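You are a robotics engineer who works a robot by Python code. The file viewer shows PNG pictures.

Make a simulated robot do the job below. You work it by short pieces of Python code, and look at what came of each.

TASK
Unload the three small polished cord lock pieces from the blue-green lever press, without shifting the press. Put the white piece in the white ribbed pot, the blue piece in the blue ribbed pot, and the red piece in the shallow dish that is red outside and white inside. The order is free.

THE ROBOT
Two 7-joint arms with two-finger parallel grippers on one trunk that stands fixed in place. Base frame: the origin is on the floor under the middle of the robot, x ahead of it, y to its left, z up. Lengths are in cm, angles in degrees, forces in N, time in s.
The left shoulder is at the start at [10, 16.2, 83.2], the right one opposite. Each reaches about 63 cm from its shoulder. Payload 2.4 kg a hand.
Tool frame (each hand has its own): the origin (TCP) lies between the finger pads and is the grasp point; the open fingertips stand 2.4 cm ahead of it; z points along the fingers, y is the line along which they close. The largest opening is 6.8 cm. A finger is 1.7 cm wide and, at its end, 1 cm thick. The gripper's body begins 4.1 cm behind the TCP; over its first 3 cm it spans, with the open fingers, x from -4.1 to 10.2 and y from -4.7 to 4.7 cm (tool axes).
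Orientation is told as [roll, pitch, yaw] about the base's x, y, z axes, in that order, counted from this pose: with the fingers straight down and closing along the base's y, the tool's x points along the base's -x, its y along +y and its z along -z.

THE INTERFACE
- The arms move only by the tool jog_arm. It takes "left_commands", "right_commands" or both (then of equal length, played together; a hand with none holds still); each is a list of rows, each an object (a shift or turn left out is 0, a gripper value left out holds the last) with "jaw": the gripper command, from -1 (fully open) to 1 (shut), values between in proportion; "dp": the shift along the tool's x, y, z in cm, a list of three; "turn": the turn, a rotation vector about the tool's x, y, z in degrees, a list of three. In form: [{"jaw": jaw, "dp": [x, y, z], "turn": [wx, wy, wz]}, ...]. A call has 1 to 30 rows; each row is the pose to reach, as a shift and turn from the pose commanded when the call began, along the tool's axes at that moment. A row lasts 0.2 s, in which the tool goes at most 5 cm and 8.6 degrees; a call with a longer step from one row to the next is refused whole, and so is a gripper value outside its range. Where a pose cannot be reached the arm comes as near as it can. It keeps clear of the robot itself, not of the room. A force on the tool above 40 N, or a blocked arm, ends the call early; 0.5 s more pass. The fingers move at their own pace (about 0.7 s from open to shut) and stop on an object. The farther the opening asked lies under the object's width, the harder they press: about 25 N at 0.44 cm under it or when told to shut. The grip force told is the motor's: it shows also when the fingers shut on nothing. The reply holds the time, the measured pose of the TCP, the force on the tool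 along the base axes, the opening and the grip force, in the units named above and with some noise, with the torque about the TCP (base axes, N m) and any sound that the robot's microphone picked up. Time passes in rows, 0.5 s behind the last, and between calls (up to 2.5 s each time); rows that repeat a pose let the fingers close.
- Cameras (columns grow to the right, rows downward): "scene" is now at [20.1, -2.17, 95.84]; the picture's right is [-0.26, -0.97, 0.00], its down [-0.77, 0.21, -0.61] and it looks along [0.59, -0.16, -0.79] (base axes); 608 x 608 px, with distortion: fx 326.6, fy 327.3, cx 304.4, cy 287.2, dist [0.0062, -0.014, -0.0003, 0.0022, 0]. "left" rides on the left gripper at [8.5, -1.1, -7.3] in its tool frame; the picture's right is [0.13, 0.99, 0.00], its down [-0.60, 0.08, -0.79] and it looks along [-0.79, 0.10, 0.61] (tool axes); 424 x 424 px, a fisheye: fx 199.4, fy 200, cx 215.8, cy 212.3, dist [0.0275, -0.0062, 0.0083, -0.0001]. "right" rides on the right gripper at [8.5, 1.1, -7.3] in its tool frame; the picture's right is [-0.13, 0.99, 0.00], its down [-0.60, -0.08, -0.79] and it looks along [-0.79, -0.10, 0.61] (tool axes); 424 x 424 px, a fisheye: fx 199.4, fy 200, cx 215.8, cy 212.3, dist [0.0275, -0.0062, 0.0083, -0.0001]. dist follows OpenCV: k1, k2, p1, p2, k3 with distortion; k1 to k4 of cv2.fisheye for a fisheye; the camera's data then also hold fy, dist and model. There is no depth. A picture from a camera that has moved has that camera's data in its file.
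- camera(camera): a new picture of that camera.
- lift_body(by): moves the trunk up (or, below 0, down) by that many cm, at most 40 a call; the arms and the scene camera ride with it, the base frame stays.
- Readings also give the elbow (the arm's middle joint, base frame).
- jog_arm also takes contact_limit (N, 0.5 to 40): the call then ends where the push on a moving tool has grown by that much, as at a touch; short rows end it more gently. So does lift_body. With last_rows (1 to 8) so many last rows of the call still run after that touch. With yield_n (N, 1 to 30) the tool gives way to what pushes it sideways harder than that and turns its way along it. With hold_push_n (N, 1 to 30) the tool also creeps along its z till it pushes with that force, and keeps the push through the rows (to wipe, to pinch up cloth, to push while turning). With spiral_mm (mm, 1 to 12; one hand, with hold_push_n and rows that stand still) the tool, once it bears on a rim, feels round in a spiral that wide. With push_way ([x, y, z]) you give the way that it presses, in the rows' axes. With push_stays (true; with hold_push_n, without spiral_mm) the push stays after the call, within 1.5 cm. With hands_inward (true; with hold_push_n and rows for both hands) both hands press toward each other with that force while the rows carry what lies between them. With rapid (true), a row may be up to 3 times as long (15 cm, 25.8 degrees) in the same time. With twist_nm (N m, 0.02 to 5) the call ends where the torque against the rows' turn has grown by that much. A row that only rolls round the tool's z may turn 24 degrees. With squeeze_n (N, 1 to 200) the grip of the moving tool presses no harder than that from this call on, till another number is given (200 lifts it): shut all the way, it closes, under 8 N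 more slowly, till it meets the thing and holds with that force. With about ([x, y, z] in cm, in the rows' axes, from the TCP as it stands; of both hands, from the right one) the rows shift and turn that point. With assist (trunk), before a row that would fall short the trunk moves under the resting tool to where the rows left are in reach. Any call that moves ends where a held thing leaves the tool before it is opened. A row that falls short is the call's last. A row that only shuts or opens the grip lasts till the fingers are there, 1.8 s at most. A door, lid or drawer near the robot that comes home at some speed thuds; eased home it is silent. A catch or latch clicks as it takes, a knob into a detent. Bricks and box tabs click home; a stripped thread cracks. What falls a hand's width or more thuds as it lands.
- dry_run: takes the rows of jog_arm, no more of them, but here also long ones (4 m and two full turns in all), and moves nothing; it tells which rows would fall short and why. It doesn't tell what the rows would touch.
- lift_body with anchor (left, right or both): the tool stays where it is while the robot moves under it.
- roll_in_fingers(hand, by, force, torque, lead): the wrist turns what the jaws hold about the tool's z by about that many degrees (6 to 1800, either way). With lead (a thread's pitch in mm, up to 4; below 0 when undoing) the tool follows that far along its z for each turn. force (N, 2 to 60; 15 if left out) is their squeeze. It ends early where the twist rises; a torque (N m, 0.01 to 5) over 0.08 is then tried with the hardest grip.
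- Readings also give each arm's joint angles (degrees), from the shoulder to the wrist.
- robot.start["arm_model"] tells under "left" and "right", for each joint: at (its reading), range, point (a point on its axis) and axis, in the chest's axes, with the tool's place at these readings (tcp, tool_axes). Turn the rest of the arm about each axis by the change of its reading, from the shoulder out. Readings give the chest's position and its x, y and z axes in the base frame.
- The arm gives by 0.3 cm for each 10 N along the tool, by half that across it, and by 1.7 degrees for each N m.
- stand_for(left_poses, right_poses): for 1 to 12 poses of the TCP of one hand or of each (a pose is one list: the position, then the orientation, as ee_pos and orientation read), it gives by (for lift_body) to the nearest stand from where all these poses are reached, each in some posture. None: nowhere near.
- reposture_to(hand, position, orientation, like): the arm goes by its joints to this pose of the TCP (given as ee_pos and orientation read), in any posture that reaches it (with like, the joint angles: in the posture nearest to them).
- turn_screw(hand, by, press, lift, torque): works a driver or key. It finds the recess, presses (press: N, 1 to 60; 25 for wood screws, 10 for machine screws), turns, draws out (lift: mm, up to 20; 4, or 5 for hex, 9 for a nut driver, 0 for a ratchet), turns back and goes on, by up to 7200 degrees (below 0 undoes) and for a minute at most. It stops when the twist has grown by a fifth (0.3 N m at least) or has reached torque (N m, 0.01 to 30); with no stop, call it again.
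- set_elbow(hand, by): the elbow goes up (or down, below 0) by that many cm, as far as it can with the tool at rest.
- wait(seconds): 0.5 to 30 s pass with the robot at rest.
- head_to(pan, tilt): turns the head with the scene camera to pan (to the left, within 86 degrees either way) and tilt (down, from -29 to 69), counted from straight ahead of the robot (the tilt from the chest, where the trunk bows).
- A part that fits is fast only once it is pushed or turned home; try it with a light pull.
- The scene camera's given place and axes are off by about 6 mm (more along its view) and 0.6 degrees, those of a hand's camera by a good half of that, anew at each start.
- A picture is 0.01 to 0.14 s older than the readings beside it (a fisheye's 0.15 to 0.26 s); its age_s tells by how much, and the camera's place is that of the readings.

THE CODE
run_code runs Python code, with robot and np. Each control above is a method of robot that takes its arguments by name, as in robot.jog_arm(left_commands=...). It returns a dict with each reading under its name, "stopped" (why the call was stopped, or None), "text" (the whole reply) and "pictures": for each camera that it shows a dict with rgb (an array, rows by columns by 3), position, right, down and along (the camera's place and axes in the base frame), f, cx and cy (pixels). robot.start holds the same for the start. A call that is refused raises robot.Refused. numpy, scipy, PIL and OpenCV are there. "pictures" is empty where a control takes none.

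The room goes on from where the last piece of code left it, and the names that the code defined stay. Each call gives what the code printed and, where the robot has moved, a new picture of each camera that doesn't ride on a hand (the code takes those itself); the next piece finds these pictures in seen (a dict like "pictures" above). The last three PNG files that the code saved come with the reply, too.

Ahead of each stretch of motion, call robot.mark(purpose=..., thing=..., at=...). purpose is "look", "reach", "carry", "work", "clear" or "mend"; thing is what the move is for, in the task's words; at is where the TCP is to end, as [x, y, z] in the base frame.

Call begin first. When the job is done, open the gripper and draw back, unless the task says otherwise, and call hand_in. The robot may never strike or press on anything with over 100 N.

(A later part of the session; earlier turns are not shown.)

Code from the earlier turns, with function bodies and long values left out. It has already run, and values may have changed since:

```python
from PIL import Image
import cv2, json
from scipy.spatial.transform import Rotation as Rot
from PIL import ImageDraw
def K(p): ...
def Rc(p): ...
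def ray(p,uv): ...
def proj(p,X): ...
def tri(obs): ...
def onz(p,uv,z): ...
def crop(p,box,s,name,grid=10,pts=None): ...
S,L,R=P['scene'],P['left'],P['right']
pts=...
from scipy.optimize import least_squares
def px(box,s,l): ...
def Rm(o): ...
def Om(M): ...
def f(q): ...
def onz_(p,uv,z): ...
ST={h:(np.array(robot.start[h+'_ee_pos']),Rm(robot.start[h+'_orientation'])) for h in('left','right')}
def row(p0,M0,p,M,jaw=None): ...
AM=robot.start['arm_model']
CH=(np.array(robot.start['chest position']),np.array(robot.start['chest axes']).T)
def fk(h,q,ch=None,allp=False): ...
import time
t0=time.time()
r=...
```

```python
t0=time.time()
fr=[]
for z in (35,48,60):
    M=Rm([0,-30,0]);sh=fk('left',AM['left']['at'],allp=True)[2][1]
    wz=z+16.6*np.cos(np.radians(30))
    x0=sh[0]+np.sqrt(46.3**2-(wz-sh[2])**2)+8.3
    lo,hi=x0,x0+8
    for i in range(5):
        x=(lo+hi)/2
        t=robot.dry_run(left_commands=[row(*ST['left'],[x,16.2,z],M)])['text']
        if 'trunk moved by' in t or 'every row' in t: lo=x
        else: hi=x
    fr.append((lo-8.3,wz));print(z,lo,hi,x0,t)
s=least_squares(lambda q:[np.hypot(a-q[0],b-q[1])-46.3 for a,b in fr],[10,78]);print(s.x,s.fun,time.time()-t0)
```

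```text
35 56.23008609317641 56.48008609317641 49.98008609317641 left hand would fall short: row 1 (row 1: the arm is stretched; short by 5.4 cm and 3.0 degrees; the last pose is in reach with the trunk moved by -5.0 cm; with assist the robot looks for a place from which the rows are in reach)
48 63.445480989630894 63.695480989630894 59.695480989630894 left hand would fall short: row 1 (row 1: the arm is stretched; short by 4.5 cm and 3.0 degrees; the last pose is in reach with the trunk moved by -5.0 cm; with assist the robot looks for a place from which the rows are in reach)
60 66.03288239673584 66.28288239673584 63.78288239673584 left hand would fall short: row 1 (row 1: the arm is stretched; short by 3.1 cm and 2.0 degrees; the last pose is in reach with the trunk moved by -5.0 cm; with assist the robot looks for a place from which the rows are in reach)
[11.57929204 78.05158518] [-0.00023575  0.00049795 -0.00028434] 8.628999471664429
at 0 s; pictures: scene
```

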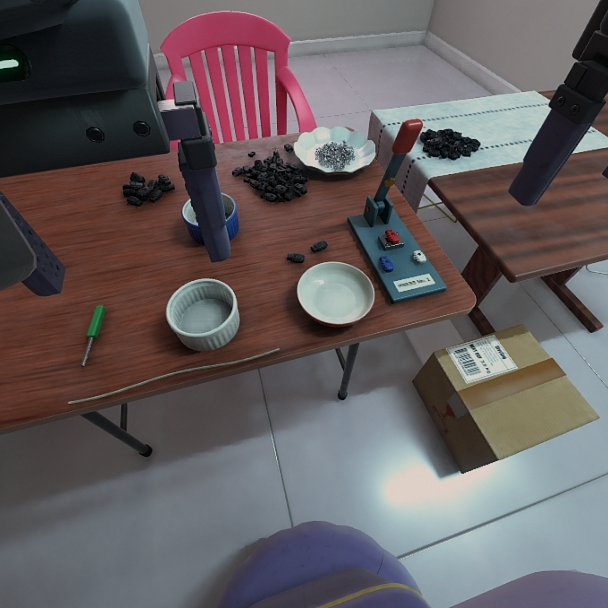

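```python
def ik(h,pos,M,q0,ch=None,w=0.002,elz=None):
    rg=np.array(AM[h]['range']);q0=np.clip(np.array(q0,float),rg[:,0]+1.1,rg[:,1]-1.1)
    def f(q):
        p,Mq,ps,ax=fk(h,q,ch,True)
        e=[p-pos,Rot.from_matrix(Mq@M.T).as_rotvec()*20,w*(q-q0)]
        if elz is not None: e.append([0.1*(ps[3][2]-elz)])
        return np.concatenate(e)
    s=least_squares(f,q0,bounds=(rg[:,0]+1,rg[:,1]-1),max_nfev=80)
    return s.x,np.linalg.norm(s.fun[:6])
CH5=(np.array([10.1,-.12,78.7]),Rot.from_euler('y',22,degrees=True).as_matrix())
rng=np.random.default_rng(0);rg=np.array(AM['right']['range'])
for name,pos,o,elz in (('pre',[42,-27,72],[0,-12,0],82),('white',[48.2,-28.4,59.4],[0,-12,0],78),('wpot',[45.5,4.5,59.3],[0,-15,25],77),('bpot',[63.6,1.4,60],[0,-35,18],76)):
    sol=[]
    for i in range(25):
        q,e=ik('right',np.array(pos),Rm(o),rng.uniform(rg[:,0],rg[:,1]),CH5,w=1e-4,elz=elz)
        if e<.1 and not any(np.abs(q-s).max()<15 for s in sol): sol.append(q)
    for q in sol: print(name,q.round(0),fk('right',q,CH5,True)[2][3].round(1))
```

```text
pre [ -43.  108.   85.  110.  -84.   95. -143.] [ 20.4 -38.2  82. ]
pre [ 137.   72.  -95.  109.  -84.   95. -143.] [ 20.4 -38.2  82. ]
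pre [-43. 108.  85. 110.  96. -95.  37.] [ 20.4 -38.2  82. ]
pre [137.  72. -95. 109.  96. -95.  37.] [ 20.4 -38.2  82. ]
white [-65. 116.  80.  93.  85. -72.  30.] [ 24.3 -36.6  78.4]
white [113.  64. -97.  93.  84. -73.  30.] [ 24.2 -36.6  78. ]
white [ -65.  116.   80.   93.  -95.   72. -150.] [ 24.3 -36.6  78.4]
white [ 113.   64.  -97.   93.  -96.   73. -150.] [ 24.2 -36.6  78. ]
wpot [ 109.   12.  -94.   92. -105.   78. -123.] [ 35.4 -18.6  77. ]
wpot [109.  12. -94.  92.  75. -78.  57.] [ 35.4 -18.6  77. ]
bpot [ 107.   -4.  -96.   31. -100.   50. -158.] [ 35.1 -12.   76. ]
bpot [107.  -4. -96.  31.  80. -50.  22.] [ 35.1 -12.   76. ]
at 0 s; pictures: none, as the robot has not moved
```

```python
def tool_pts(p,pos,M,l): return proj(p,[np.array(pos)+M@np.array(x) for x in l])
tips=[[sx*.85,sy*y,2.4] for sx in(1,-1) for sy in(1,-1) for y in(3.4,4.4)]
uv=tool_pts(R,*ST['right'],tips);print(np.c_[tips,uv].round(1))
def bright(p,g=0.6):
    q=dict(p);q['rgb']=(255*(p['rgb']/255.)**g).astype(np.uint8);return q
crop(bright(R),(110,150,200,270),8,'a.png',10,uv)
crop(bright(R),(255,140,345,260),8,'b.png',10,uv)
```

```text
[[  0.8   3.4   2.4 268.5 156. ]
 [  0.8   4.4   2.4 284.3 155.2]
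 [  0.8  -3.4   2.4 160.5 167.3]
 [  0.8  -4.4   2.4 146.5 169.5]
 [ -0.8   3.4   2.4 267.1 176.5]
 [ -0.8   4.4   2.4 281.5 175.5]
 [ -0.8  -3.4   2.4 168.2 185.8]
 [ -0.8  -4.4   2.4 155.1 187.4]]
at 0 s; pictures: a.png, b.png
```

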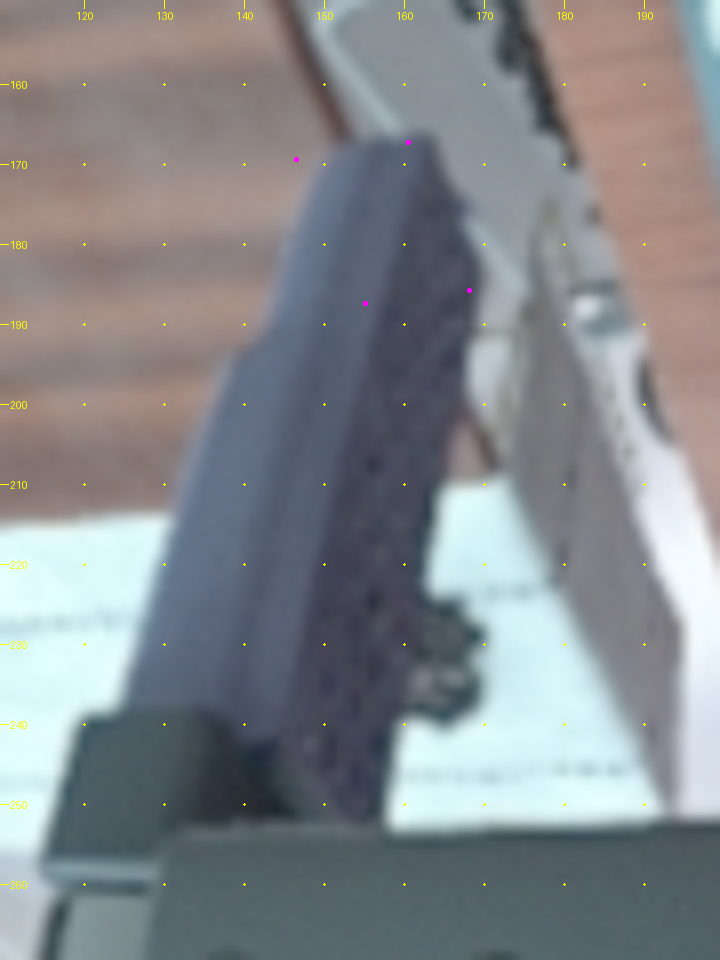

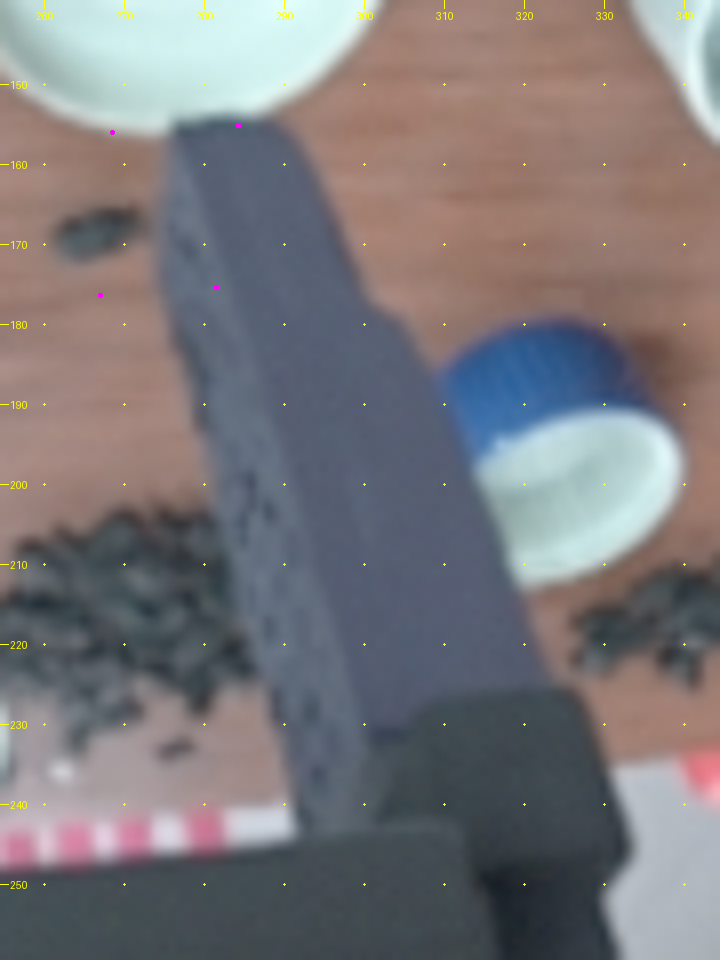

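```python
qs,_=ik('right',np.array([32.9,-23.6,80]),Rm([0,0,0]),AM['right']['at'],CH5);print(qs.round())
for pos,elz in (([42,-27,72],80),([42,-27,72],74),([41,-27,70],76)):
    qe,e=ik('right',np.array(pos,float),Rm([0,-12,0]),[130,65,-90,109,-84,95,-143],CH5,w=1e-4,elz=elz);print(pos,qe.round(),e)
    for s in np.linspace(0,1,9):
        p,M,ps,_=fk('right',qs+(qe-qs)*s,CH5,True);print('  ',p.round(1),Om(M).round(),'elbow',ps[3].round(),'wrist',ps[5].round())
for pos in ([33,22,86],[36,24,84],[30,24,88]):
    print(robot.dry_run(left_commands=[row(*ST['left'],pos,Rm([0,0,0]))])['text'])
```

```text
[  18.  123.   32.  115.  -48.   97. -142.]
[42, -27, 72] [ 118.   72.  -74.  109.  -88.  101. -142.] 9.505436634921645e-07
   [ 32.9 -23.6  80. ] [-0.  0.  0.] elbow [ 15. -35.  92.] wrist [ 33. -24.  97.]
   [ 32.7 -27.5  79.5] [ 3. -4. -8.] elbow [ 12. -37.  90.] wrist [ 32. -28.  96.]
   [ 32.5 -30.3  78.1] [  7.  -5. -13.] elbow [ 11. -39.  87.] wrist [ 31. -32.  94.]
   [ 33.  -31.9  76.1] [ 10.  -6. -16.] elbow [ 11. -40.  84.] wrist [ 31. -34.  92.]
   [ 34.1 -32.2  74.1] [ 13.  -6. -16.] elbow [ 12. -40.  81.] wrist [ 31. -35.  90.]
   [ 35.8 -31.5  72.5] [ 13.  -7. -14.] elbow [ 13. -40.  79.] wrist [ 33. -35.  89.]
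   [ 37.8 -30.1  71.5] [ 12.  -8. -10.] elbow [ 16. -40.  78.] wrist [ 35. -33.  88.]
   [ 40.  -28.5  71.3] [  7. -10.  -5.] elbow [ 19. -39.  79.] wrist [ 37. -30.  88.]
   [ 42. -27.  72.] [  0. -12.   0.] elbow [ 21. -38.  80.] wrist [ 39. -27.  88.]
[42, -27, 72] [  91.   65.  -39.  110.  -96.  114. -143.] 0.027424227355657957
   [ 32.9 -23.6  80. ] [-0.  0.  0.] elbow [ 15. -35.  92.] wrist [ 33. -24.  97.]
   [ 32.8 -27.3  79.5] [ 2. -3. -6.] elbow [ 13. -37.  90.] wrist [ 32. -28.  96.]
   [ 32.8 -30.1  78.3] [  4.  -5. -10.] elbow [ 12. -39.  87.] wrist [ 31. -31.  95.]
   [ 33.2 -31.8  76.6] [  6.  -6. -12.] elbow [ 12. -40.  84.] wrist [ 31. -33.  93.]
   [ 34.1 -32.5  74.7] [  8.  -7. -13.] elbow [ 13. -40.  81.] wrist [ 32. -34.  91.]
   [ 35.6 -32.2  73.1] [  8.  -7. -12.] elbow [ 15. -40.  78.] wrist [ 33. -34.  89.]
   [ 37.6 -31.1  71.9] [ 7. -8. -9.] elbow [ 17. -40.  77.] wrist [ 35. -33.  88.]
   [ 39.8 -29.3  71.5] [  5. -10.  -5.] elbow [ 20. -39.  76.] wrist [ 37. -30.  88.]
   [ 42. -27.  72.] [  0. -12.  -0.] elbow [ 23. -37.  76.] wrist [ 39. -27.  88.]
[41, -27, 70] [  88.   70.  -41.  114.  -95.  108. -141.] 3.1760612162574505e-06
   [ 32.9 -23.6  80. ] [-0.  0.  0.] elbow [ 15. -35.  92.] wrist [ 33. -24.  97.]
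   [ 32.8 -27.1  79.3] [ 1. -3. -6.] elbow [ 13. -37.  90.] wrist [ 32. -27.  96.]
   [ 32.8 -29.7  77.9] [  3.  -5. -10.] elbow [ 12. -39.  87.] wrist [ 31. -30.  94.]
   [ 33.1 -31.3  76. ] [  5.  -6. -12.] elbow [ 12. -39.  84.] wrist [ 31. -32.  92.]
   [ 33.9 -32.   74.1] [  7.  -6. -13.] elbow [ 12. -40.  82.] wrist [ 32. -33.  90.]
   [ 35.2 -31.8  72.3] [  7.  -7. -12.] elbow [ 14. -40.  79.] wrist [ 33. -33.  89.]
   [ 36.9 -30.8  70.9] [ 6. -8. -9.] elbow [ 16. -40.  77.] wrist [ 34. -32.  87.]
   [ 38.9 -29.1  70.1] [  4. -10.  -5.] elbow [ 18. -39.  76.] wrist [ 36. -30.  86.]
   [ 41. -27.  70.] [ -0. -12.   0.] elbow [ 21. -38.  76.] wrist [ 38. -27.  86.]
every row is in reach
every row is in reach
left hand would fall short: row 1 (row 1: joint 1, 6 at its end (1 is at the shoulder); short by 1.1 cm and 0.0 degrees; another posture of the arm reaches the last pose; with assist the robot looks for a place from which the rows are in reach)
at 0 s; pictures: scene
```

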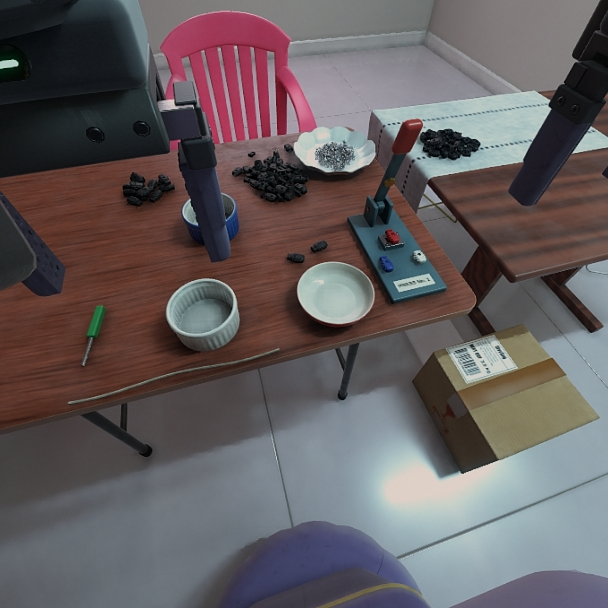

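```python
c2=tri([(L,(31,121)),(R,(137.5,129))]);print('table2 corner',c2)
assert c2[0][2]<66
def show(r):
    global last
    last=r
    print('stopped:',r['stopped'])
    print('\n'.join(l for l in r['text'].split('\n') if not l.startswith('left_') and not l.startswith('head')))
robot.mark(purpose='reach',thing='white cord lock piece',at=[43,-28,70])
r=robot.lift_body(by=-5);show(r)
CH=(np.array(r['chest position']),np.array(r['chest axes']).T)
qe,e=ik('right',np.array([43,-28,70.]),Rm([0,-12,0]),[110,68,-70,109,-88,95,-143],CH,w=1e-4,elz=78.5);print(qe,e)
r=robot.reposture_to(hand='right',position=[43,-28,70],orientation=[0,-12,0],like=[float(x) for x in qe]);show(r)
def cam(c): return robot.camera(camera=c)['pictures'][c]
R1=cam('right');r1=r
Image.fromarray(R1['rgb']).resize((848,848),Image.BICUBIC).save('c.png')
```

```text
table2 corner (array([ 41.76, -41.26,  55.48]), [0.27, 0.27])
stopped: None
t: 1.2
right_ee_pos: [32.77, -23.62, 80.06]
right_orientation: [0.0, 0.2, 0.1]
right_wrist_force: [0.0, -0.4, 0.3]
right_wrist_torque: [-0.02, 0.02, 0.0]
right_finger_gap: 6.81
right_grip_force: 0.1
right_joint angles: [16.3, 120.4, 37.1, 115.1, -49.6, 100.0, -139.4]
right_elbow: [14.9, -35.89, 91.23]
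trunk travel left (down, up): [-0.1, 84.9]
chest position: [9.87, -0.19, 78.79]
chest axes: [[0.9217, 0.0005, -0.3878], [0.0, 1.0, 0.0012], [0.3878, -0.0011, 0.9217]]
[ 108.52486493   70.96142144  -65.82694179  106.67149164  -92.3775954
  100.12837287 -145.58318892] 3.5251301499475745e-07
stopped: None
t: 4.6
right_ee_pos: [43.12, -27.86, 70.02]
right_orientation: [0.2, -12.1, -0.2]
right_wrist_force: [0.1, -0.7, 0.7]
right_wrist_torque: [0.02, 0.0, 0.02]
right_finger_gap: 6.81
right_grip_force: 0.0
right_joint angles: [107.9, 71.9, -63.8, 108.3, -92.0, 101.0, -144.8]
right_elbow: [21.16, -38.13, 78.41]
trunk travel left (down, up): [-0.1, 84.9]
chest position: [10.05, -0.09, 78.67]
chest axes: [[0.9209, 0.0006, -0.3899], [0.0, 1.0, 0.0015], [0.3899, -0.0014, 0.9209]]
at 5 s; pictures: scene, c.png
```

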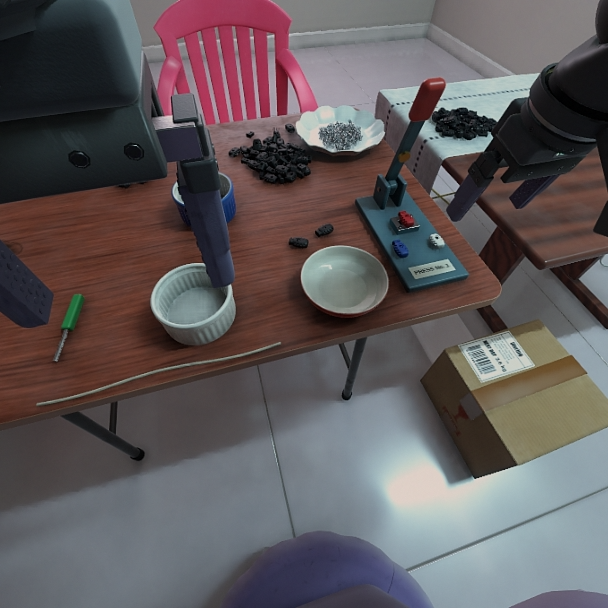

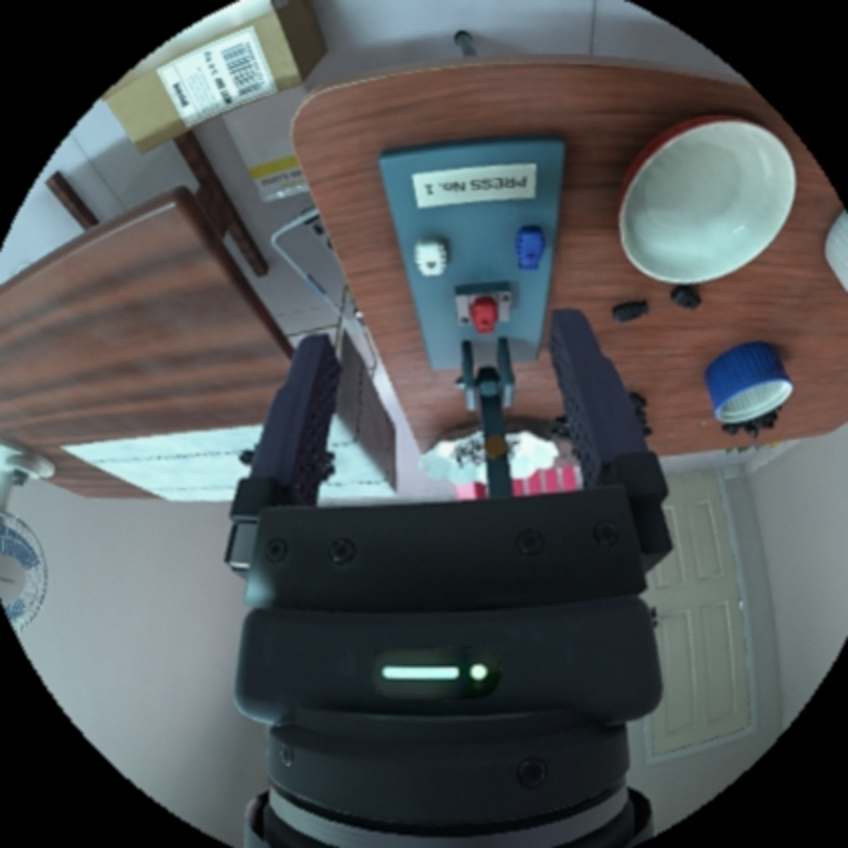

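```python
def camavg(c,n=4):
    ps=[cam(c) for i in range(n)]
    q=dict(ps[-1]);q['rgb']=np.mean([p['rgb'] for p in ps],0).round().astype(np.uint8)
    for k in('position','right','down','along'): q[k]=np.mean([p[k] for p in ps],0)
    return q
R1=camavg('right');S1=camavg('scene');L1=camavg('left')
print(R1['position'],robot.camera(camera='right')['text'])
crop(bright(R1,.8),(180,60,295,210),8,'c.png')
crop(bright(S1,.8),(350,170,475,295),8,'a.png')
def cur(h='right',r=None):
    r=r or last
    return np.array(r[h+'_ee_pos']),Rm(r[h+'_orientation'])
p0,M0=cur()
seq=[([48.2,-28.4,59.4],[0,-12,0]),([47,-27,66],[0,-12,0]),([45,4.5,66],[0,-12,20]),([45.5,4.5,59.3],[0,-12,20]),([45,4.5,66],[0,-12,20]),([46,-22.8,66],[0,-20,0]),([48,-22.8,59.4],[0,-20,0]),([47,-20,66],[0,-20,0]),([54,-8,66],[0,-30,12]),([62,1,65],[0,-35,18]),([63.6,1.4,60],[0,-35,18])]
print(robot.dry_run(right_commands=[row(p0,M0,p,Rm(o)) for p,o in seq])['text'])
print(cur('left'),last['left_joint angles'])
for pos in ([34,22,82],[36,24,82]):
    print(robot.dry_run(left_commands=[row(*cur('left'),pos,Rm([0,0,0]))])['text'])
```

```text
[ 33.2  -26.64  75.3 ] taken
every row is in reach
(array([32.54,  3.55, 80.98]), array([[-9.99992385e-01, -1.74532837e-03, -3.49064610e-03],
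       [-1.74531773e-03,  9.99998477e-01, -6.09233293e-06],
       [ 3.49065142e-03,  0.00000000e+00, -9.99993908e-01]])) [132.9, 22.3, -62.2, 108.3, 121.7, -115.2, 98.2]
every row is in reach
every row is in reach
at 5 s; pictures: scene, c.png, a.png
```

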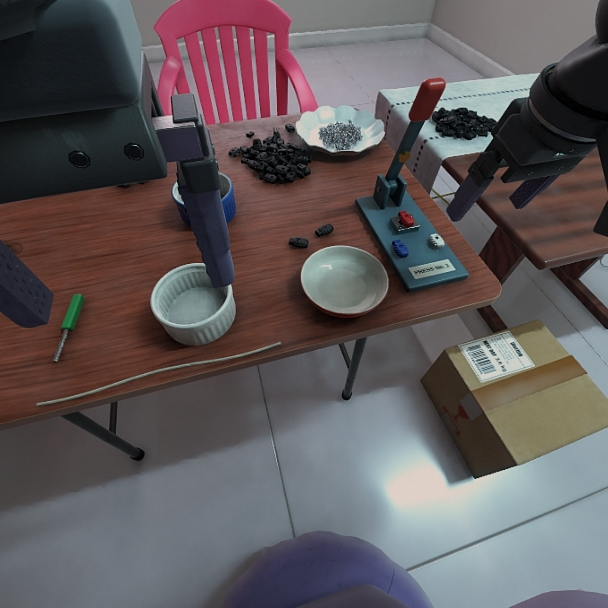

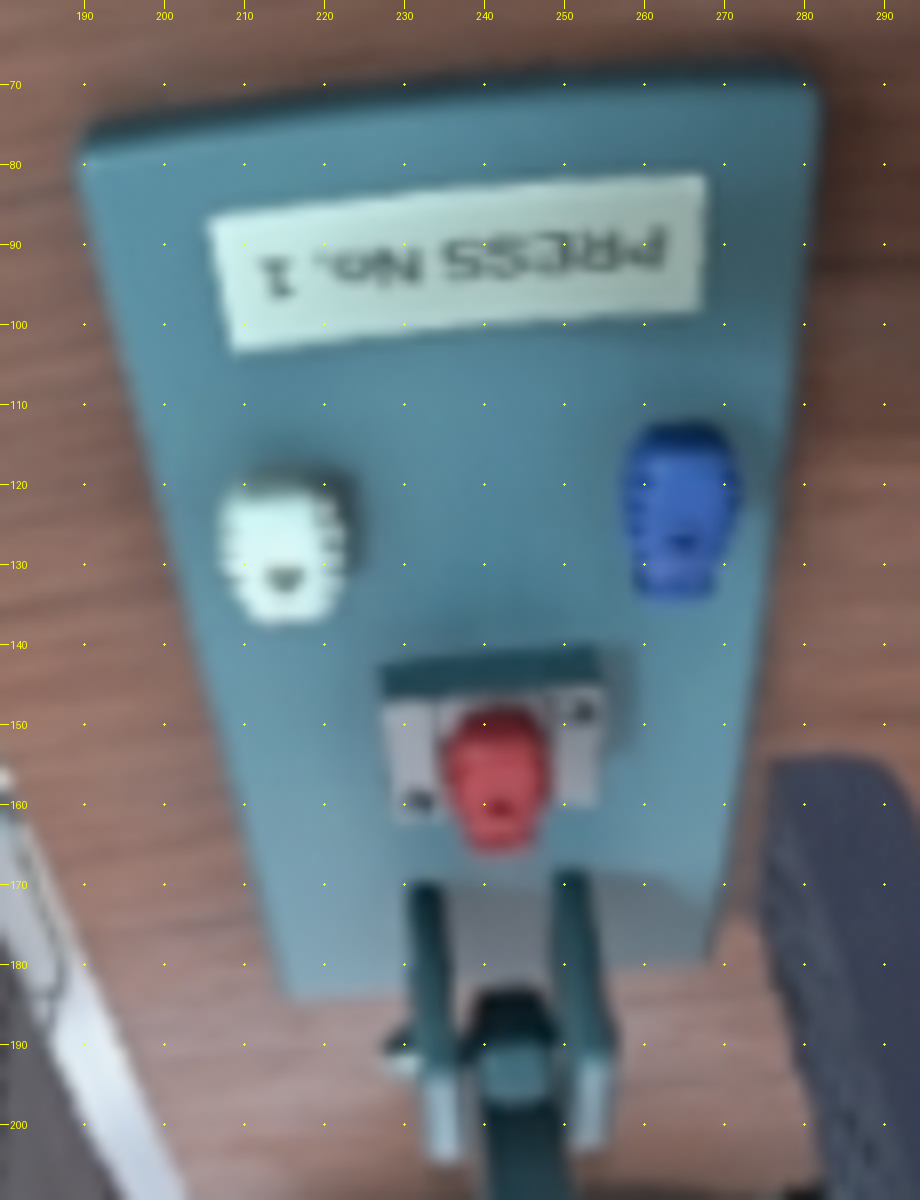

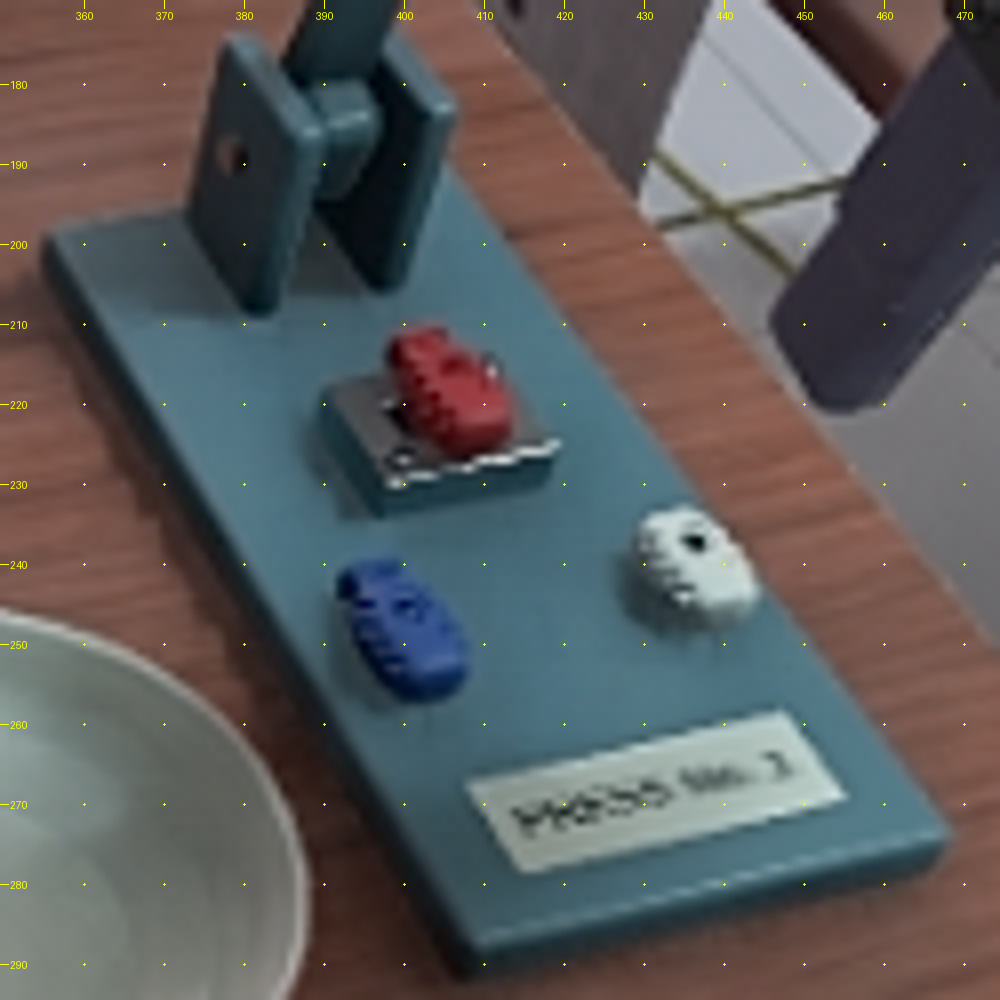

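```python
from scipy.interpolate import PchipInterpolator
CMD={'right':(np.array([43,-28,70.]),Rm([0,-12,0])),'left':cur('left')}
JAW={'right':-1.,'left':-1.}
def jaw_of(g): return 1-2*g/6.8
def plan(h,wps,n=None,step=2.6,ease=True):
    p0,M0=CMD[h]
    W=np.array([np.r_[p0,Om(M0)]]+[np.r_[p,o] for p,o in wps],float)
    d=np.maximum(np.linalg.norm(np.diff(W[:,:3],axis=0),axis=1),np.linalg.norm(np.diff(W[:,3:],axis=0),axis=1)*.55)
    s=np.r_[0,np.cumsum(np.maximum(d,1e-3))]
    n=n or max(2,int(np.ceil(s[-1]/step)))
    u=np.arange(1,n+1)/n
    if ease: u=.35*u+.65*(3*u**2-2*u**3)
    X=PchipInterpolator(s,W)(u*s[-1])
    return [(x[:3],Rm(x[3:])) for x in X]
def rows_of(h,path,gap=None):
    rs=[row(*CMD[h],p,M) for p,M in path]
    if gap is not None:
        for i,x in enumerate(rs):
            g=gap(i,len(rs)) if callable(gap) else gap
            if g is not None: x['jaw']=float(jaw_of(g))
    return rs
def go(wps,n=None,step=2.6,gap=None,left=None,ease=True,**kw):
    path=plan('right',wps,n,step,ease);a={'right_commands':rows_of('right',path,gap)}
    if left:
        pl=plan('left',left,len(path));a['left_commands']=rows_of('left',pl)
    t=robot.dry_run(**a)['text']
    assert t.startswith('every'),t
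    r=robot.jog_arm(**a,**kw)
    CMD['right']=path[-1] if not r['stopped'] else cur('right',r)
    if left: CMD['left']=pl[-1] if not r['stopped'] else cur('left',r)
    show(r);return r
robot.mark(purpose='reach',thing='white cord lock piece',at=[47.3,-28.3,63.3])
r2=go([([47.3,-28.3,63.3],[0,-12,0])],n=8,gap=3.2,left=[([36,24,82],[0,0,0])])
print(cur('left'))
R2=camavg('right');S2=camavg('scene');L2=camavg('left')
crop(bright(R2,.8),(160,90,320,260),6,'c.png')
Image.fromarray(L2['rgb']).resize((848,848),Image.BICUBIC).save('b.png')
```

```text
stopped: None
t: 6.7
right_ee_pos: [47.23, -28.28, 63.36]
right_orientation: [0.2, -12.0, -0.2]
right_wrist_force: [0.3, 0.6, -0.7]
right_wrist_torque: [0.01, 0.0, 0.01]
right_finger_gap: 3.22
right_grip_force: 0.1
right_joint angles: [99.7, 65.9, -69.1, 97.7, -100.2, 89.0, -149.8]
right_elbow: [23.27, -37.32, 76.22]
left joints allow a turn about the tool's z of: [30.0, -130.0]
right joints allow a turn about the tool's z of: [320.0, -20.0]
trunk travel left (down, up): [-0.1, 84.9]
chest position: [9.88, -0.05, 78.78]
chest axes: [[0.9212, 0.0001, -0.3891], [0.0, 1.0, 0.0002], [0.3891, -0.0002, 0.9212]]
(array([35.93, 24.  , 81.98]), array([[-0.9999802 , -0.00347235,  0.00524808],
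       [-0.0034906 ,  0.99998788, -0.00347235],
       [-0.00523596, -0.0034906 , -0.9999802 ]]))
at 7 s; pictures: scene, c.png, b.png
```

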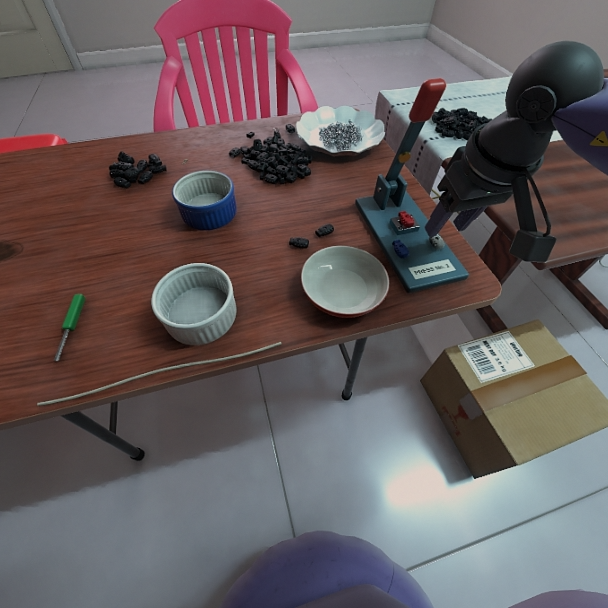

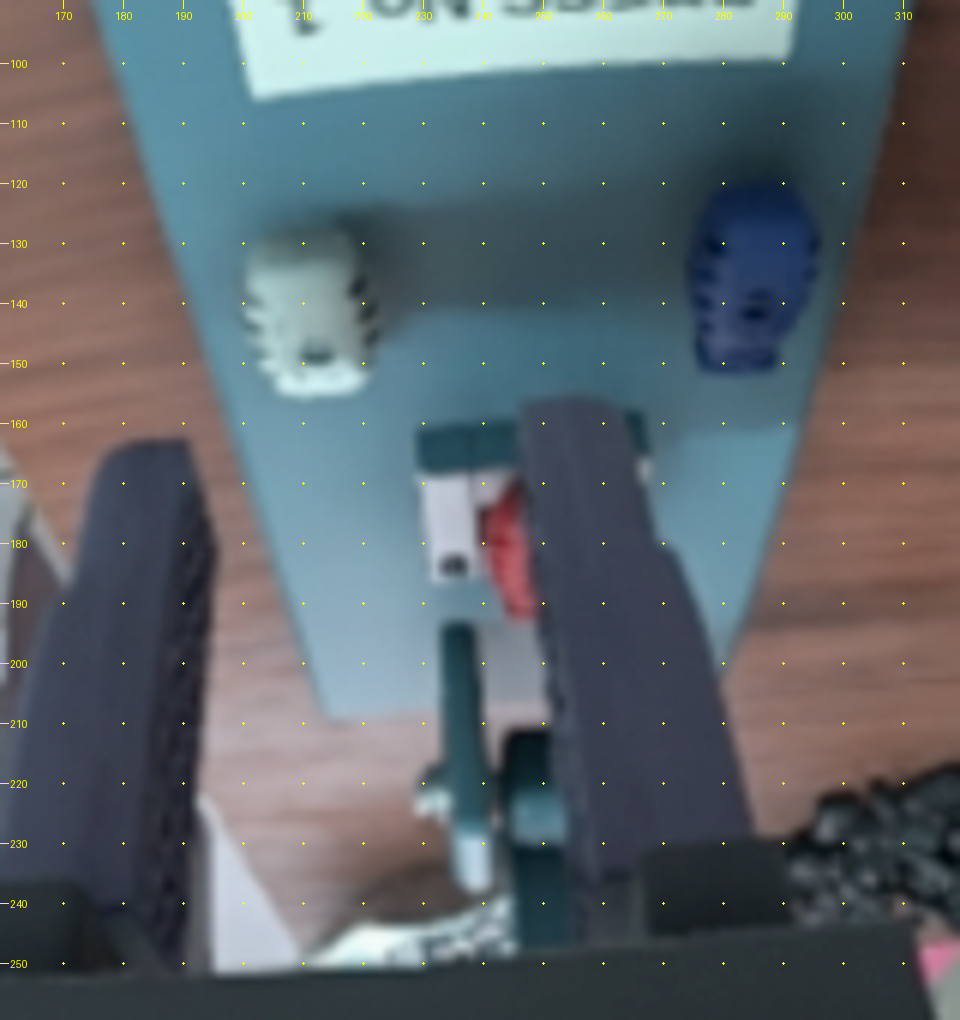

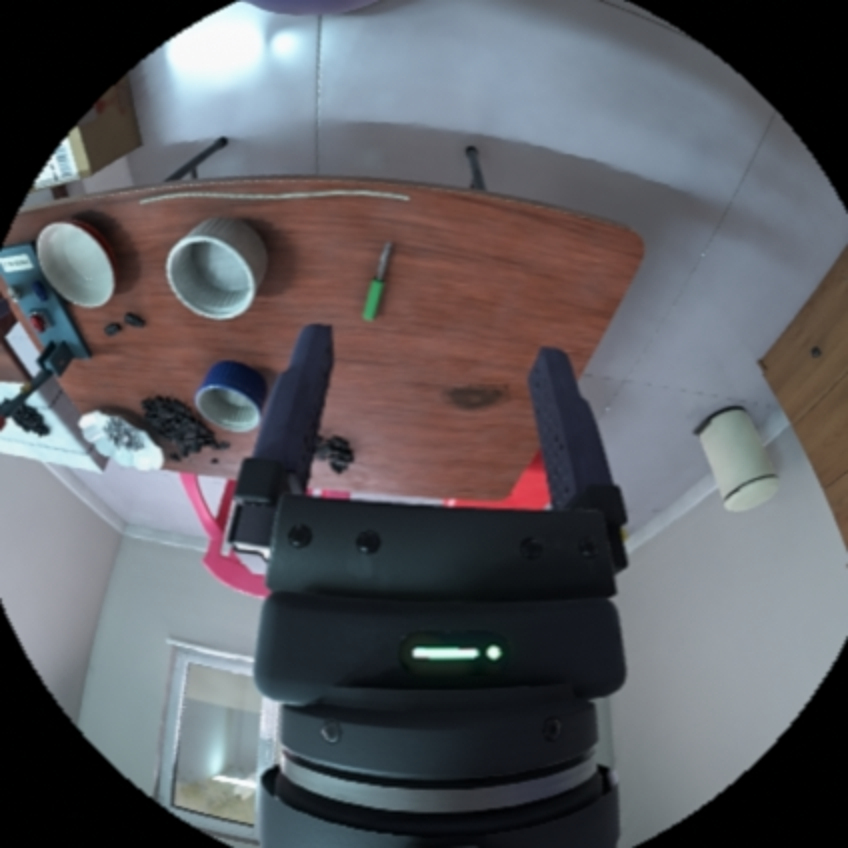

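```python
crop(bright(R2,.8),(160,40,330,165),6,'c.png')
crop(bright(S2,.8),(370,60,590,300),4,'a.png',20)
crop(bright(R2,.7),(170,115,270,205),10,'b.png')
```

```text
at 7 s; pictures: c.png, a.png, b.png
```

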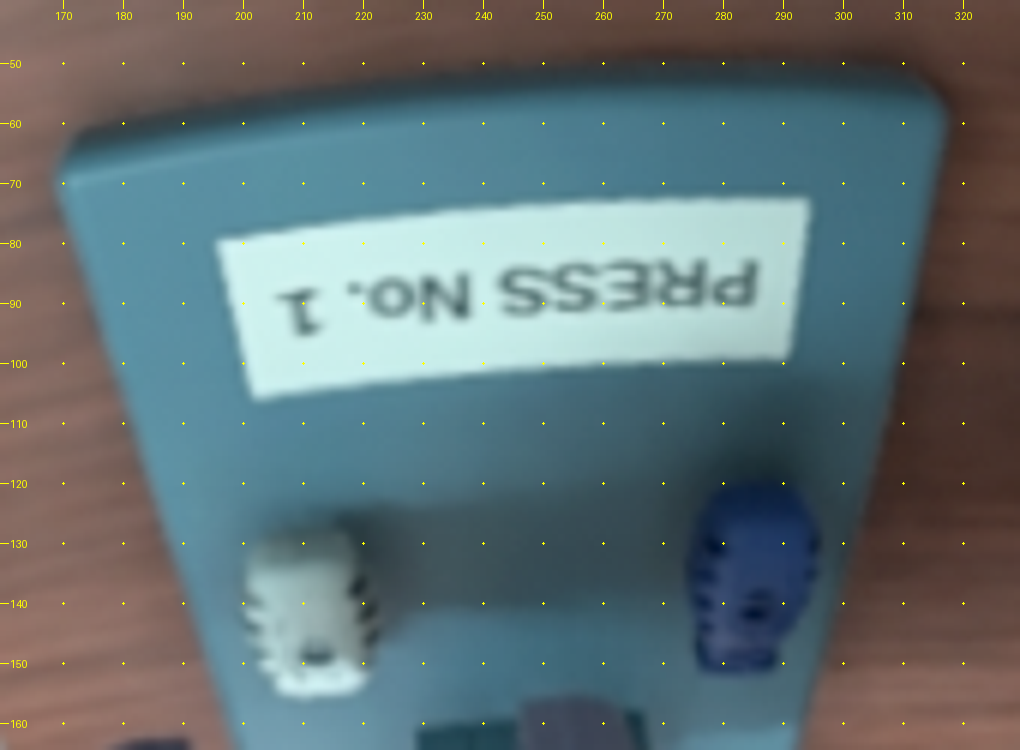

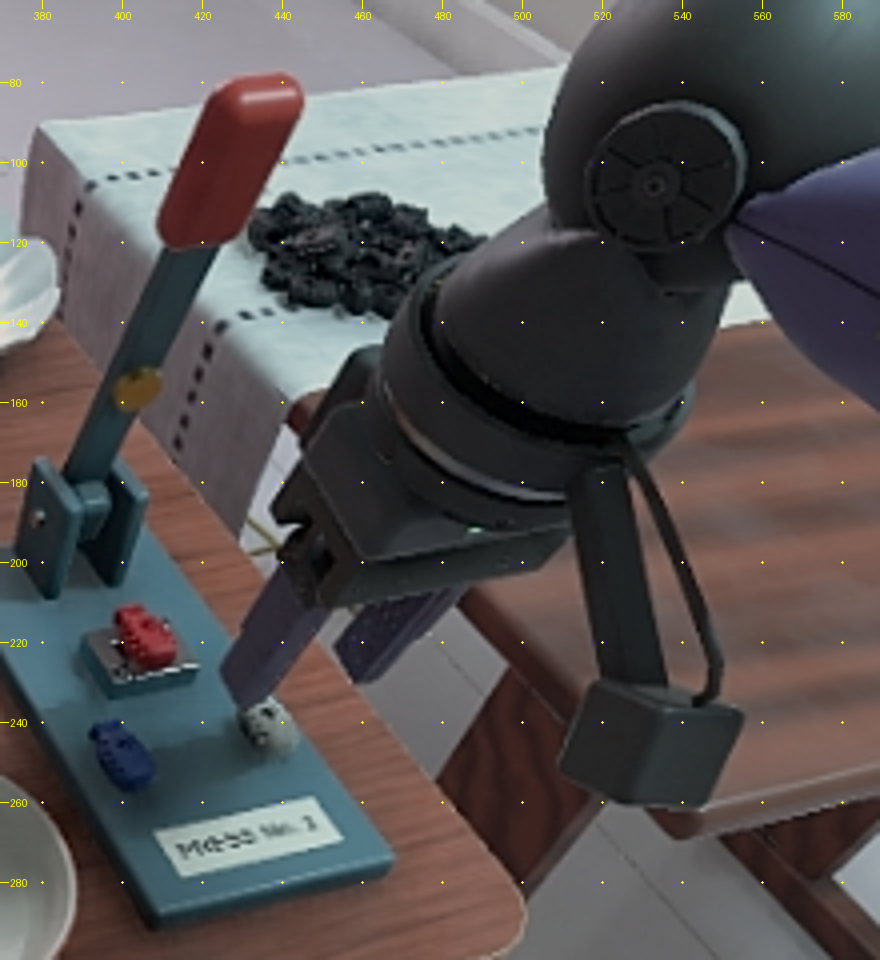

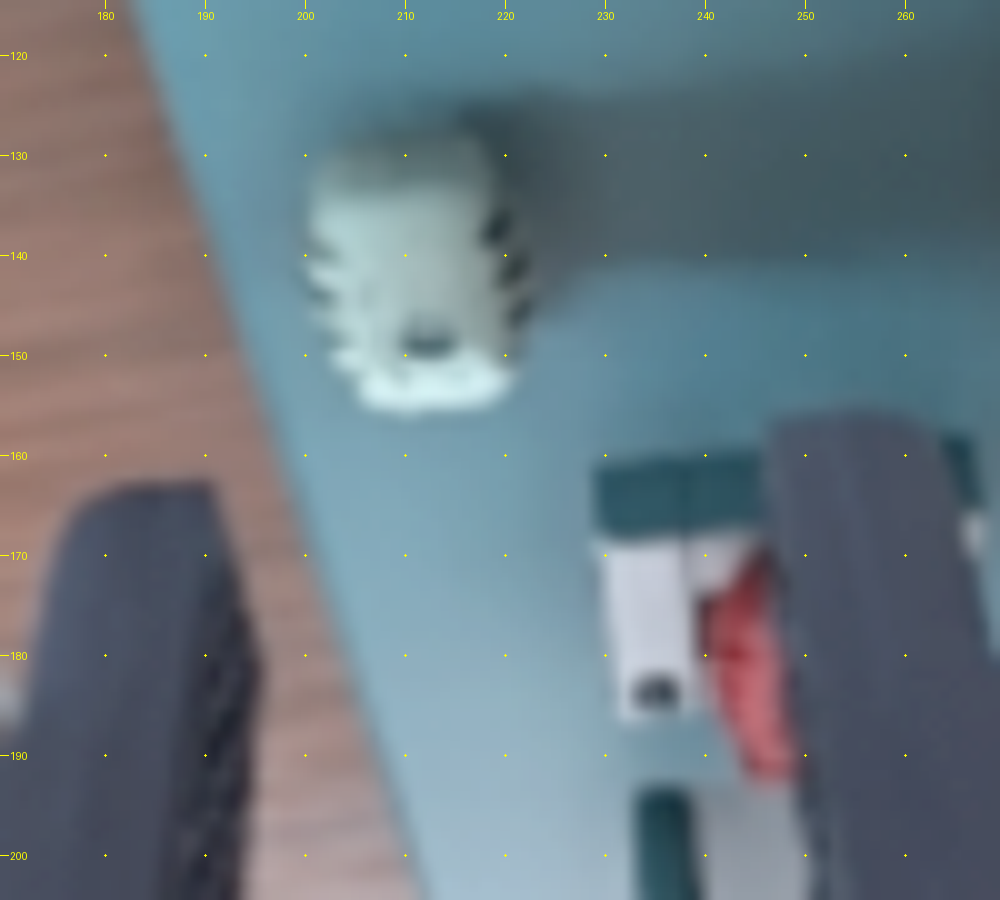

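```python
V={'S':('scene',S),'L':('left',L),'R':('right',R),'S1':('scene',S1),'R1':('right',R1),'R2':('right',R2),'S2':('scene',S2)}
OB={k:dict(zip(['S','L','R'],pts[k])) for k in('lab_nl','lab_nr','lab_fl','lab_fr','pl_fl','brass','blk')}
OB['lab_nl'].update(R1=(267.7,81.2),R2=(294.6,72.4),S1=(414.6,279.1))
OB['lab_nr'].update(R1=(205.2,86.6),R2=(195.2,79.4),S1=(455.5,269.3))
OB['lab_fl'].update(R1=(267.1,98.4),R2=(291.3,99.2),S1=(407.7,267.0))
OB['lab_fr'].update(R1=(208.4,103.8),R2=(201.4,106.3),S1=(447.5,258.1))
OB['pl_fl'].update(R1=(267.8,179.8),S1=(355,198.5))
OB['brass'].update(R1=(247.5,223.5),S2=(404,156.5))
OB['blk'].update(R1=(314.8,155.3),S1=(324.3,230))
OB['pl_fr']=dict(R=(204.3,191.2),R1=(215,184.5),R2=(213.7,209.5))
OB['wh']=dict(S=(418.6,253.4),S1=(436.2,237.2),R1=(215,131.6),R2=(212.2,148.3))
OB['bh']=dict(S=(386,260.8),S1=(400.2,245.3),R1=(265,126.7),R2=(285.3,141))
OB['rh']=dict(S=(392,233.3),S1=(406.1,215),R1=(242.1,160.3))
OB['anv_tr']=dict(S=(403.8,242.2),S1=(419.5,224.7),R1=(227,146.8),R2=(229,168.8))
OB['anv_tl']=dict(S=(384.4,246.5),S1=(397.8,229.8),R1=(255,144.6),R2=(268,166))
OB['anv_br']=dict(S=(403.2,246.5),S1=(418.3,229.7),R1=(226.9,142.5),R2=(228.7,161.2))
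OB['anv_screw']=dict(R1=(231.9,159.7),R2=(235,183.7),S1=(410.7,215.5))
OB['cord']=dict(S=(279,349),L=(173,106.7),R=(320.5,103.3),S1=(280.5,343.5))
TP={'R':ST['right'],'R2':cur('right',r2),'S2':cur('right',r2)}
FT=[('R',(1,-1,6.81),(162.9,165.8)),('R',(1,1,6.81),(275.8,154.4)),('R',(-1,-1,6.81),(169.7,184)),('R',(-1,1,6.81),(274,174.5)),
    ('R2',(1,-1,3.22),(191.2,162.3)),('R2',(1,1,3.22),(246.3,156.3)),('R2',(-1,-1,3.22),(196,181)),
    ('S2',(1,-1,3.22),(458.5,230.5)),('S2',(-1,-1,3.22),(453,221.5))]
def adj(p,d):
    q=dict(p);A=Rc(p);q['position']=p['position']+A@d[:3];B=A@Rot.from_rotvec(d[3:],degrees=True).as_matrix()
    q['right'],q['down'],q['along']=B.T;return q
def bundle():
    global MOUNT,XP,VA
    names=list(OB);vs=list(V);cs=['scene','left','right']
    x0=np.r_[np.zeros(19+6*len(vs)),np.concatenate([tri([(V[v][1],uv) for v,uv in OB[k].items()])[0] for k in names])]
    def un(x):
        m={c:x[6*i:6*i+6] for i,c in enumerate(cs)};dg=x[18];e={v:x[19+6*i:25+6*i] for i,v in enumerate(vs)}
        X=dict(zip(names,x[19+6*len(vs):].reshape(-1,3)));A={v:adj(V[v][1],m[V[v][0]]+e[v]) for v in vs}
        return m,dg,e,X,A
    def f(x):
        m,dg,e,X,A=un(x);o=[]
        for k in names:
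            for v,uv in OB[k].items(): o.append((proj(A[v],X[k])[0]-uv)/(.3 if k.startswith('lab') else .6))
        for v,(sx,sy,g),uv in FT:
            o.append((tool_pts(A[v],*TP[v],[[sx*.85,sy*(g+dg)/2,2.4]])[0]-uv)/(np.array([.6,.8]) if sx>0 else np.array([.7,1.5])))
        for c in cs: o.append(m[c]/(.5 if c=='scene' else .3))
        for v in vs: o.append(e[v]/np.array([.04]*3+[.08]*3))
        o.append([dg/.1]);zs=np.array([X[k][2] for k in names if k.startswith('lab')]);o.append((zs-zs.mean())/.02)
        o.append([(X[k][2]-zs.mean())/.1 for k in('pl_fl','pl_fr','anv_br')])
        return np.concatenate(o)
    s=least_squares(f,x0,loss='soft_l1');m,dg,e,X,A=un(s.x);MOUNT,XP,VA=m,X,A
    sd=np.sqrt(np.diag(np.linalg.inv(s.jac.T@s.jac)))[19+6*len(vs):].reshape(-1,3)
    print('rms',np.std(s.fun).round(2),'dg',round(dg,2),{c:v.round(2) for c,v in m.items()})
    for k,d in zip(names,sd): print(k,X[k].round(2),d.round(2))
bundle()
```

```text
rms 0.58 dg 0.07 {'scene': array([-0.57,  0.23,  0.04, -0.52,  0.86,  0.23]), 'left': array([-0.15, -0.02, -0.42, -0.05, -0.04, -0.1 ]), 'right': array([-0.4 ,  0.04,  0.44, -0.29, -0.17, -0.16])}
lab_nl [ 43.57 -23.05  56.95] [0.12 0.05 0.13]
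lab_nr [ 43.59 -29.11  56.95] [0.12 0.05 0.13]
lab_fl [ 45.62 -23.03  56.96] [0.13 0.05 0.13]
lab_fr [ 45.69 -29.12  56.95] [0.13 0.05 0.13]
pl_fl [ 61.11 -21.66  56.89] [0.25 0.11 0.17]
brass [ 57.59 -26.02  65.65] [0.2  0.09 0.13]
blk [ 56.07 -14.77  56.33] [0.22 0.1  0.19]
pl_fr [ 61.28 -30.51  56.96] [0.28 0.1  0.16]
wh [ 48.96 -28.88  57.89] [0.17 0.06 0.17]
bh [ 48.83 -23.27  57.88] [0.15 0.05 0.15]
rh [ 53.27 -26.08  58.93] [0.2  0.08 0.18]
anv_tr [ 51.85 -27.81  57.82] [0.19 0.06 0.16]
anv_tl [ 51.82 -24.35  57.83] [0.18 0.06 0.15]
anv_br [ 51.74 -27.79  57.03] [0.18 0.06 0.15]
anv_screw [ 53.9  -27.39  58.09] [0.22 0.06 0.17]
cord [39.93 -4.1  55.6 ] [0.21 0.14 0.34]
at 7 s; pictures: none, as the robot has not moved
```

```python
def rect(p,c,z,half=2.5,s=60,g=.7):
    n=int(2*half*s);a=(np.arange(n)+.5)/s-half
    X,Y=np.meshgrid(c[0]-a,c[1]-a,indexing='ij')
    uv=proj(p,np.c_[X.ravel(),Y.ravel(),np.full(n*n,z)]).astype(np.float32).reshape(n,n,2)
    im=Image.fromarray(cv2.remap(bright(p,g)['rgb'],uv[...,0],uv[...,1],cv2.INTER_CUBIC));d=ImageDraw.Draw(im)
    for x in range(int(np.ceil(c[0]-half)),int(np.floor(c[0]+half))+1):
        v=(c[0]+half-x)*s;d.text((0,v-5),str(x),fill='yellow')
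        for y in range(int(np.ceil(c[1]-half)),int(np.floor(c[1]+half))+1):
            u=(c[1]+half-y)*s;d.ellipse([u-1,v-1,u+1,v+1],fill='yellow');d.text((u-8,0),str(y),fill='yellow')
    d.line([(n/2-6,n/2),(n/2+6,n/2)],fill='magenta');d.line([(n/2,n/2-6),(n/2,n/2+6)],fill='magenta')
    return np.array(im)
PC={'white':[48.5,-28.85,57.47],'blue':[48.45,-23.27,57.47],'red':[52.9,-26.08,58.37]}
Image.fromarray(np.vstack([np.hstack([rect(VA[v],c,c[2]) for v in('R','R1','R2','S1')]) for c in PC.values()])).save('a.png')
```

```text
at 7 s; pictures: a.png
```

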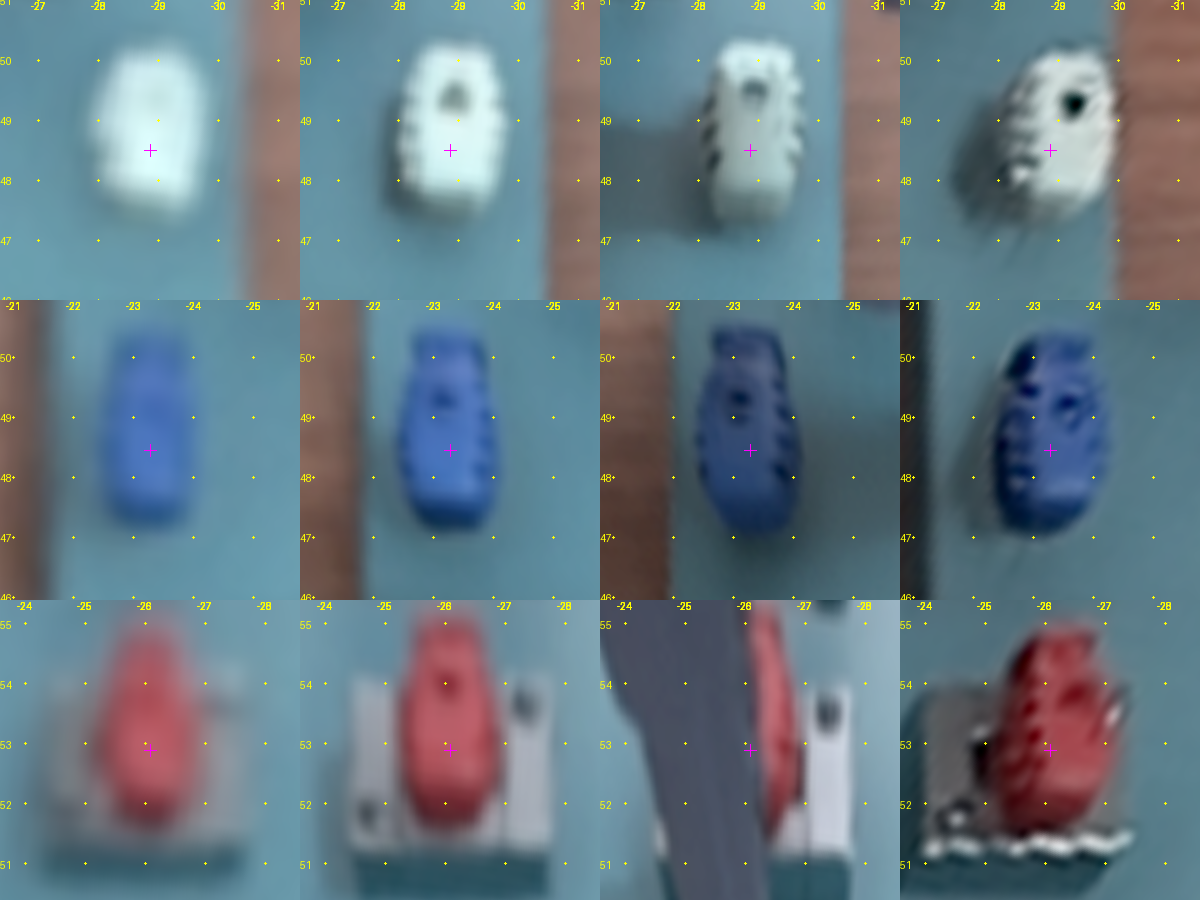

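```python
def grasp_tcp(c,zs,tilt,clear=.08):
    t=np.radians(tilt);z=zs+clear+2.4*np.cos(t)+.85*np.sin(t)
    return [float(c[0]-(z-c[2])*np.tan(t)),float(c[1]),float(z)]
gw=grasp_tcp([48.65,-28.92,57.47],56.95,4);print(gw)
robot.mark(purpose='reach',thing='white cord lock piece',at=gw)
r3=go([([gw[0]-.15,gw[1],gw[2]+1.7],[0,-5,-1]),(gw,[0,-4,-1])],n=7,contact_limit=3)
R3=camavg('right');S3=camavg('scene')
crop(bright(R3,.7),(160,120,290,240),8,'c.png')
crop(bright(S3,.7),(380,190,480,290),8,'a.png')
```

```text
[48.509206089621095, -28.92, 59.48344672330609]
stopped: stopped in row 7 (right hand): the force on the tool changed by as much as was asked; the commanded pose now lies on the row's line, as far along as the tool got
t: 9.3
right_ee_pos: [48.61, -28.77, 59.67]
right_orientation: [-0.2, -3.8, -0.9]
right_wrist_force: [-0.3, 0.4, 0.5]
right_wrist_torque: [-0.01, 0.01, 0.05]
right_finger_gap: 3.22
right_grip_force: 0.0
right_joint angles: [97.8, 58.4, -71.7, 84.0, -100.2, 90.9, -155.1]
right_elbow: [25.94, -35.12, 75.17]
right joints allow a turn about the tool's z of: [330.0, -10.0]
trunk travel left (down, up): [-0.1, 84.9]
chest position: [9.9, -0.04, 78.77]
chest axes: [[0.9211, 0.0001, -0.3894], [0.0, 1.0, 0.0002], [0.3894, -0.0001, 0.9211]]
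stopped in row 7 (right hand): the force on the tool changed by as much as was asked; the commanded pose now lies on the row's line, as far along as the tool got
at 9 s; pictures: scene, c.png, a.png
```

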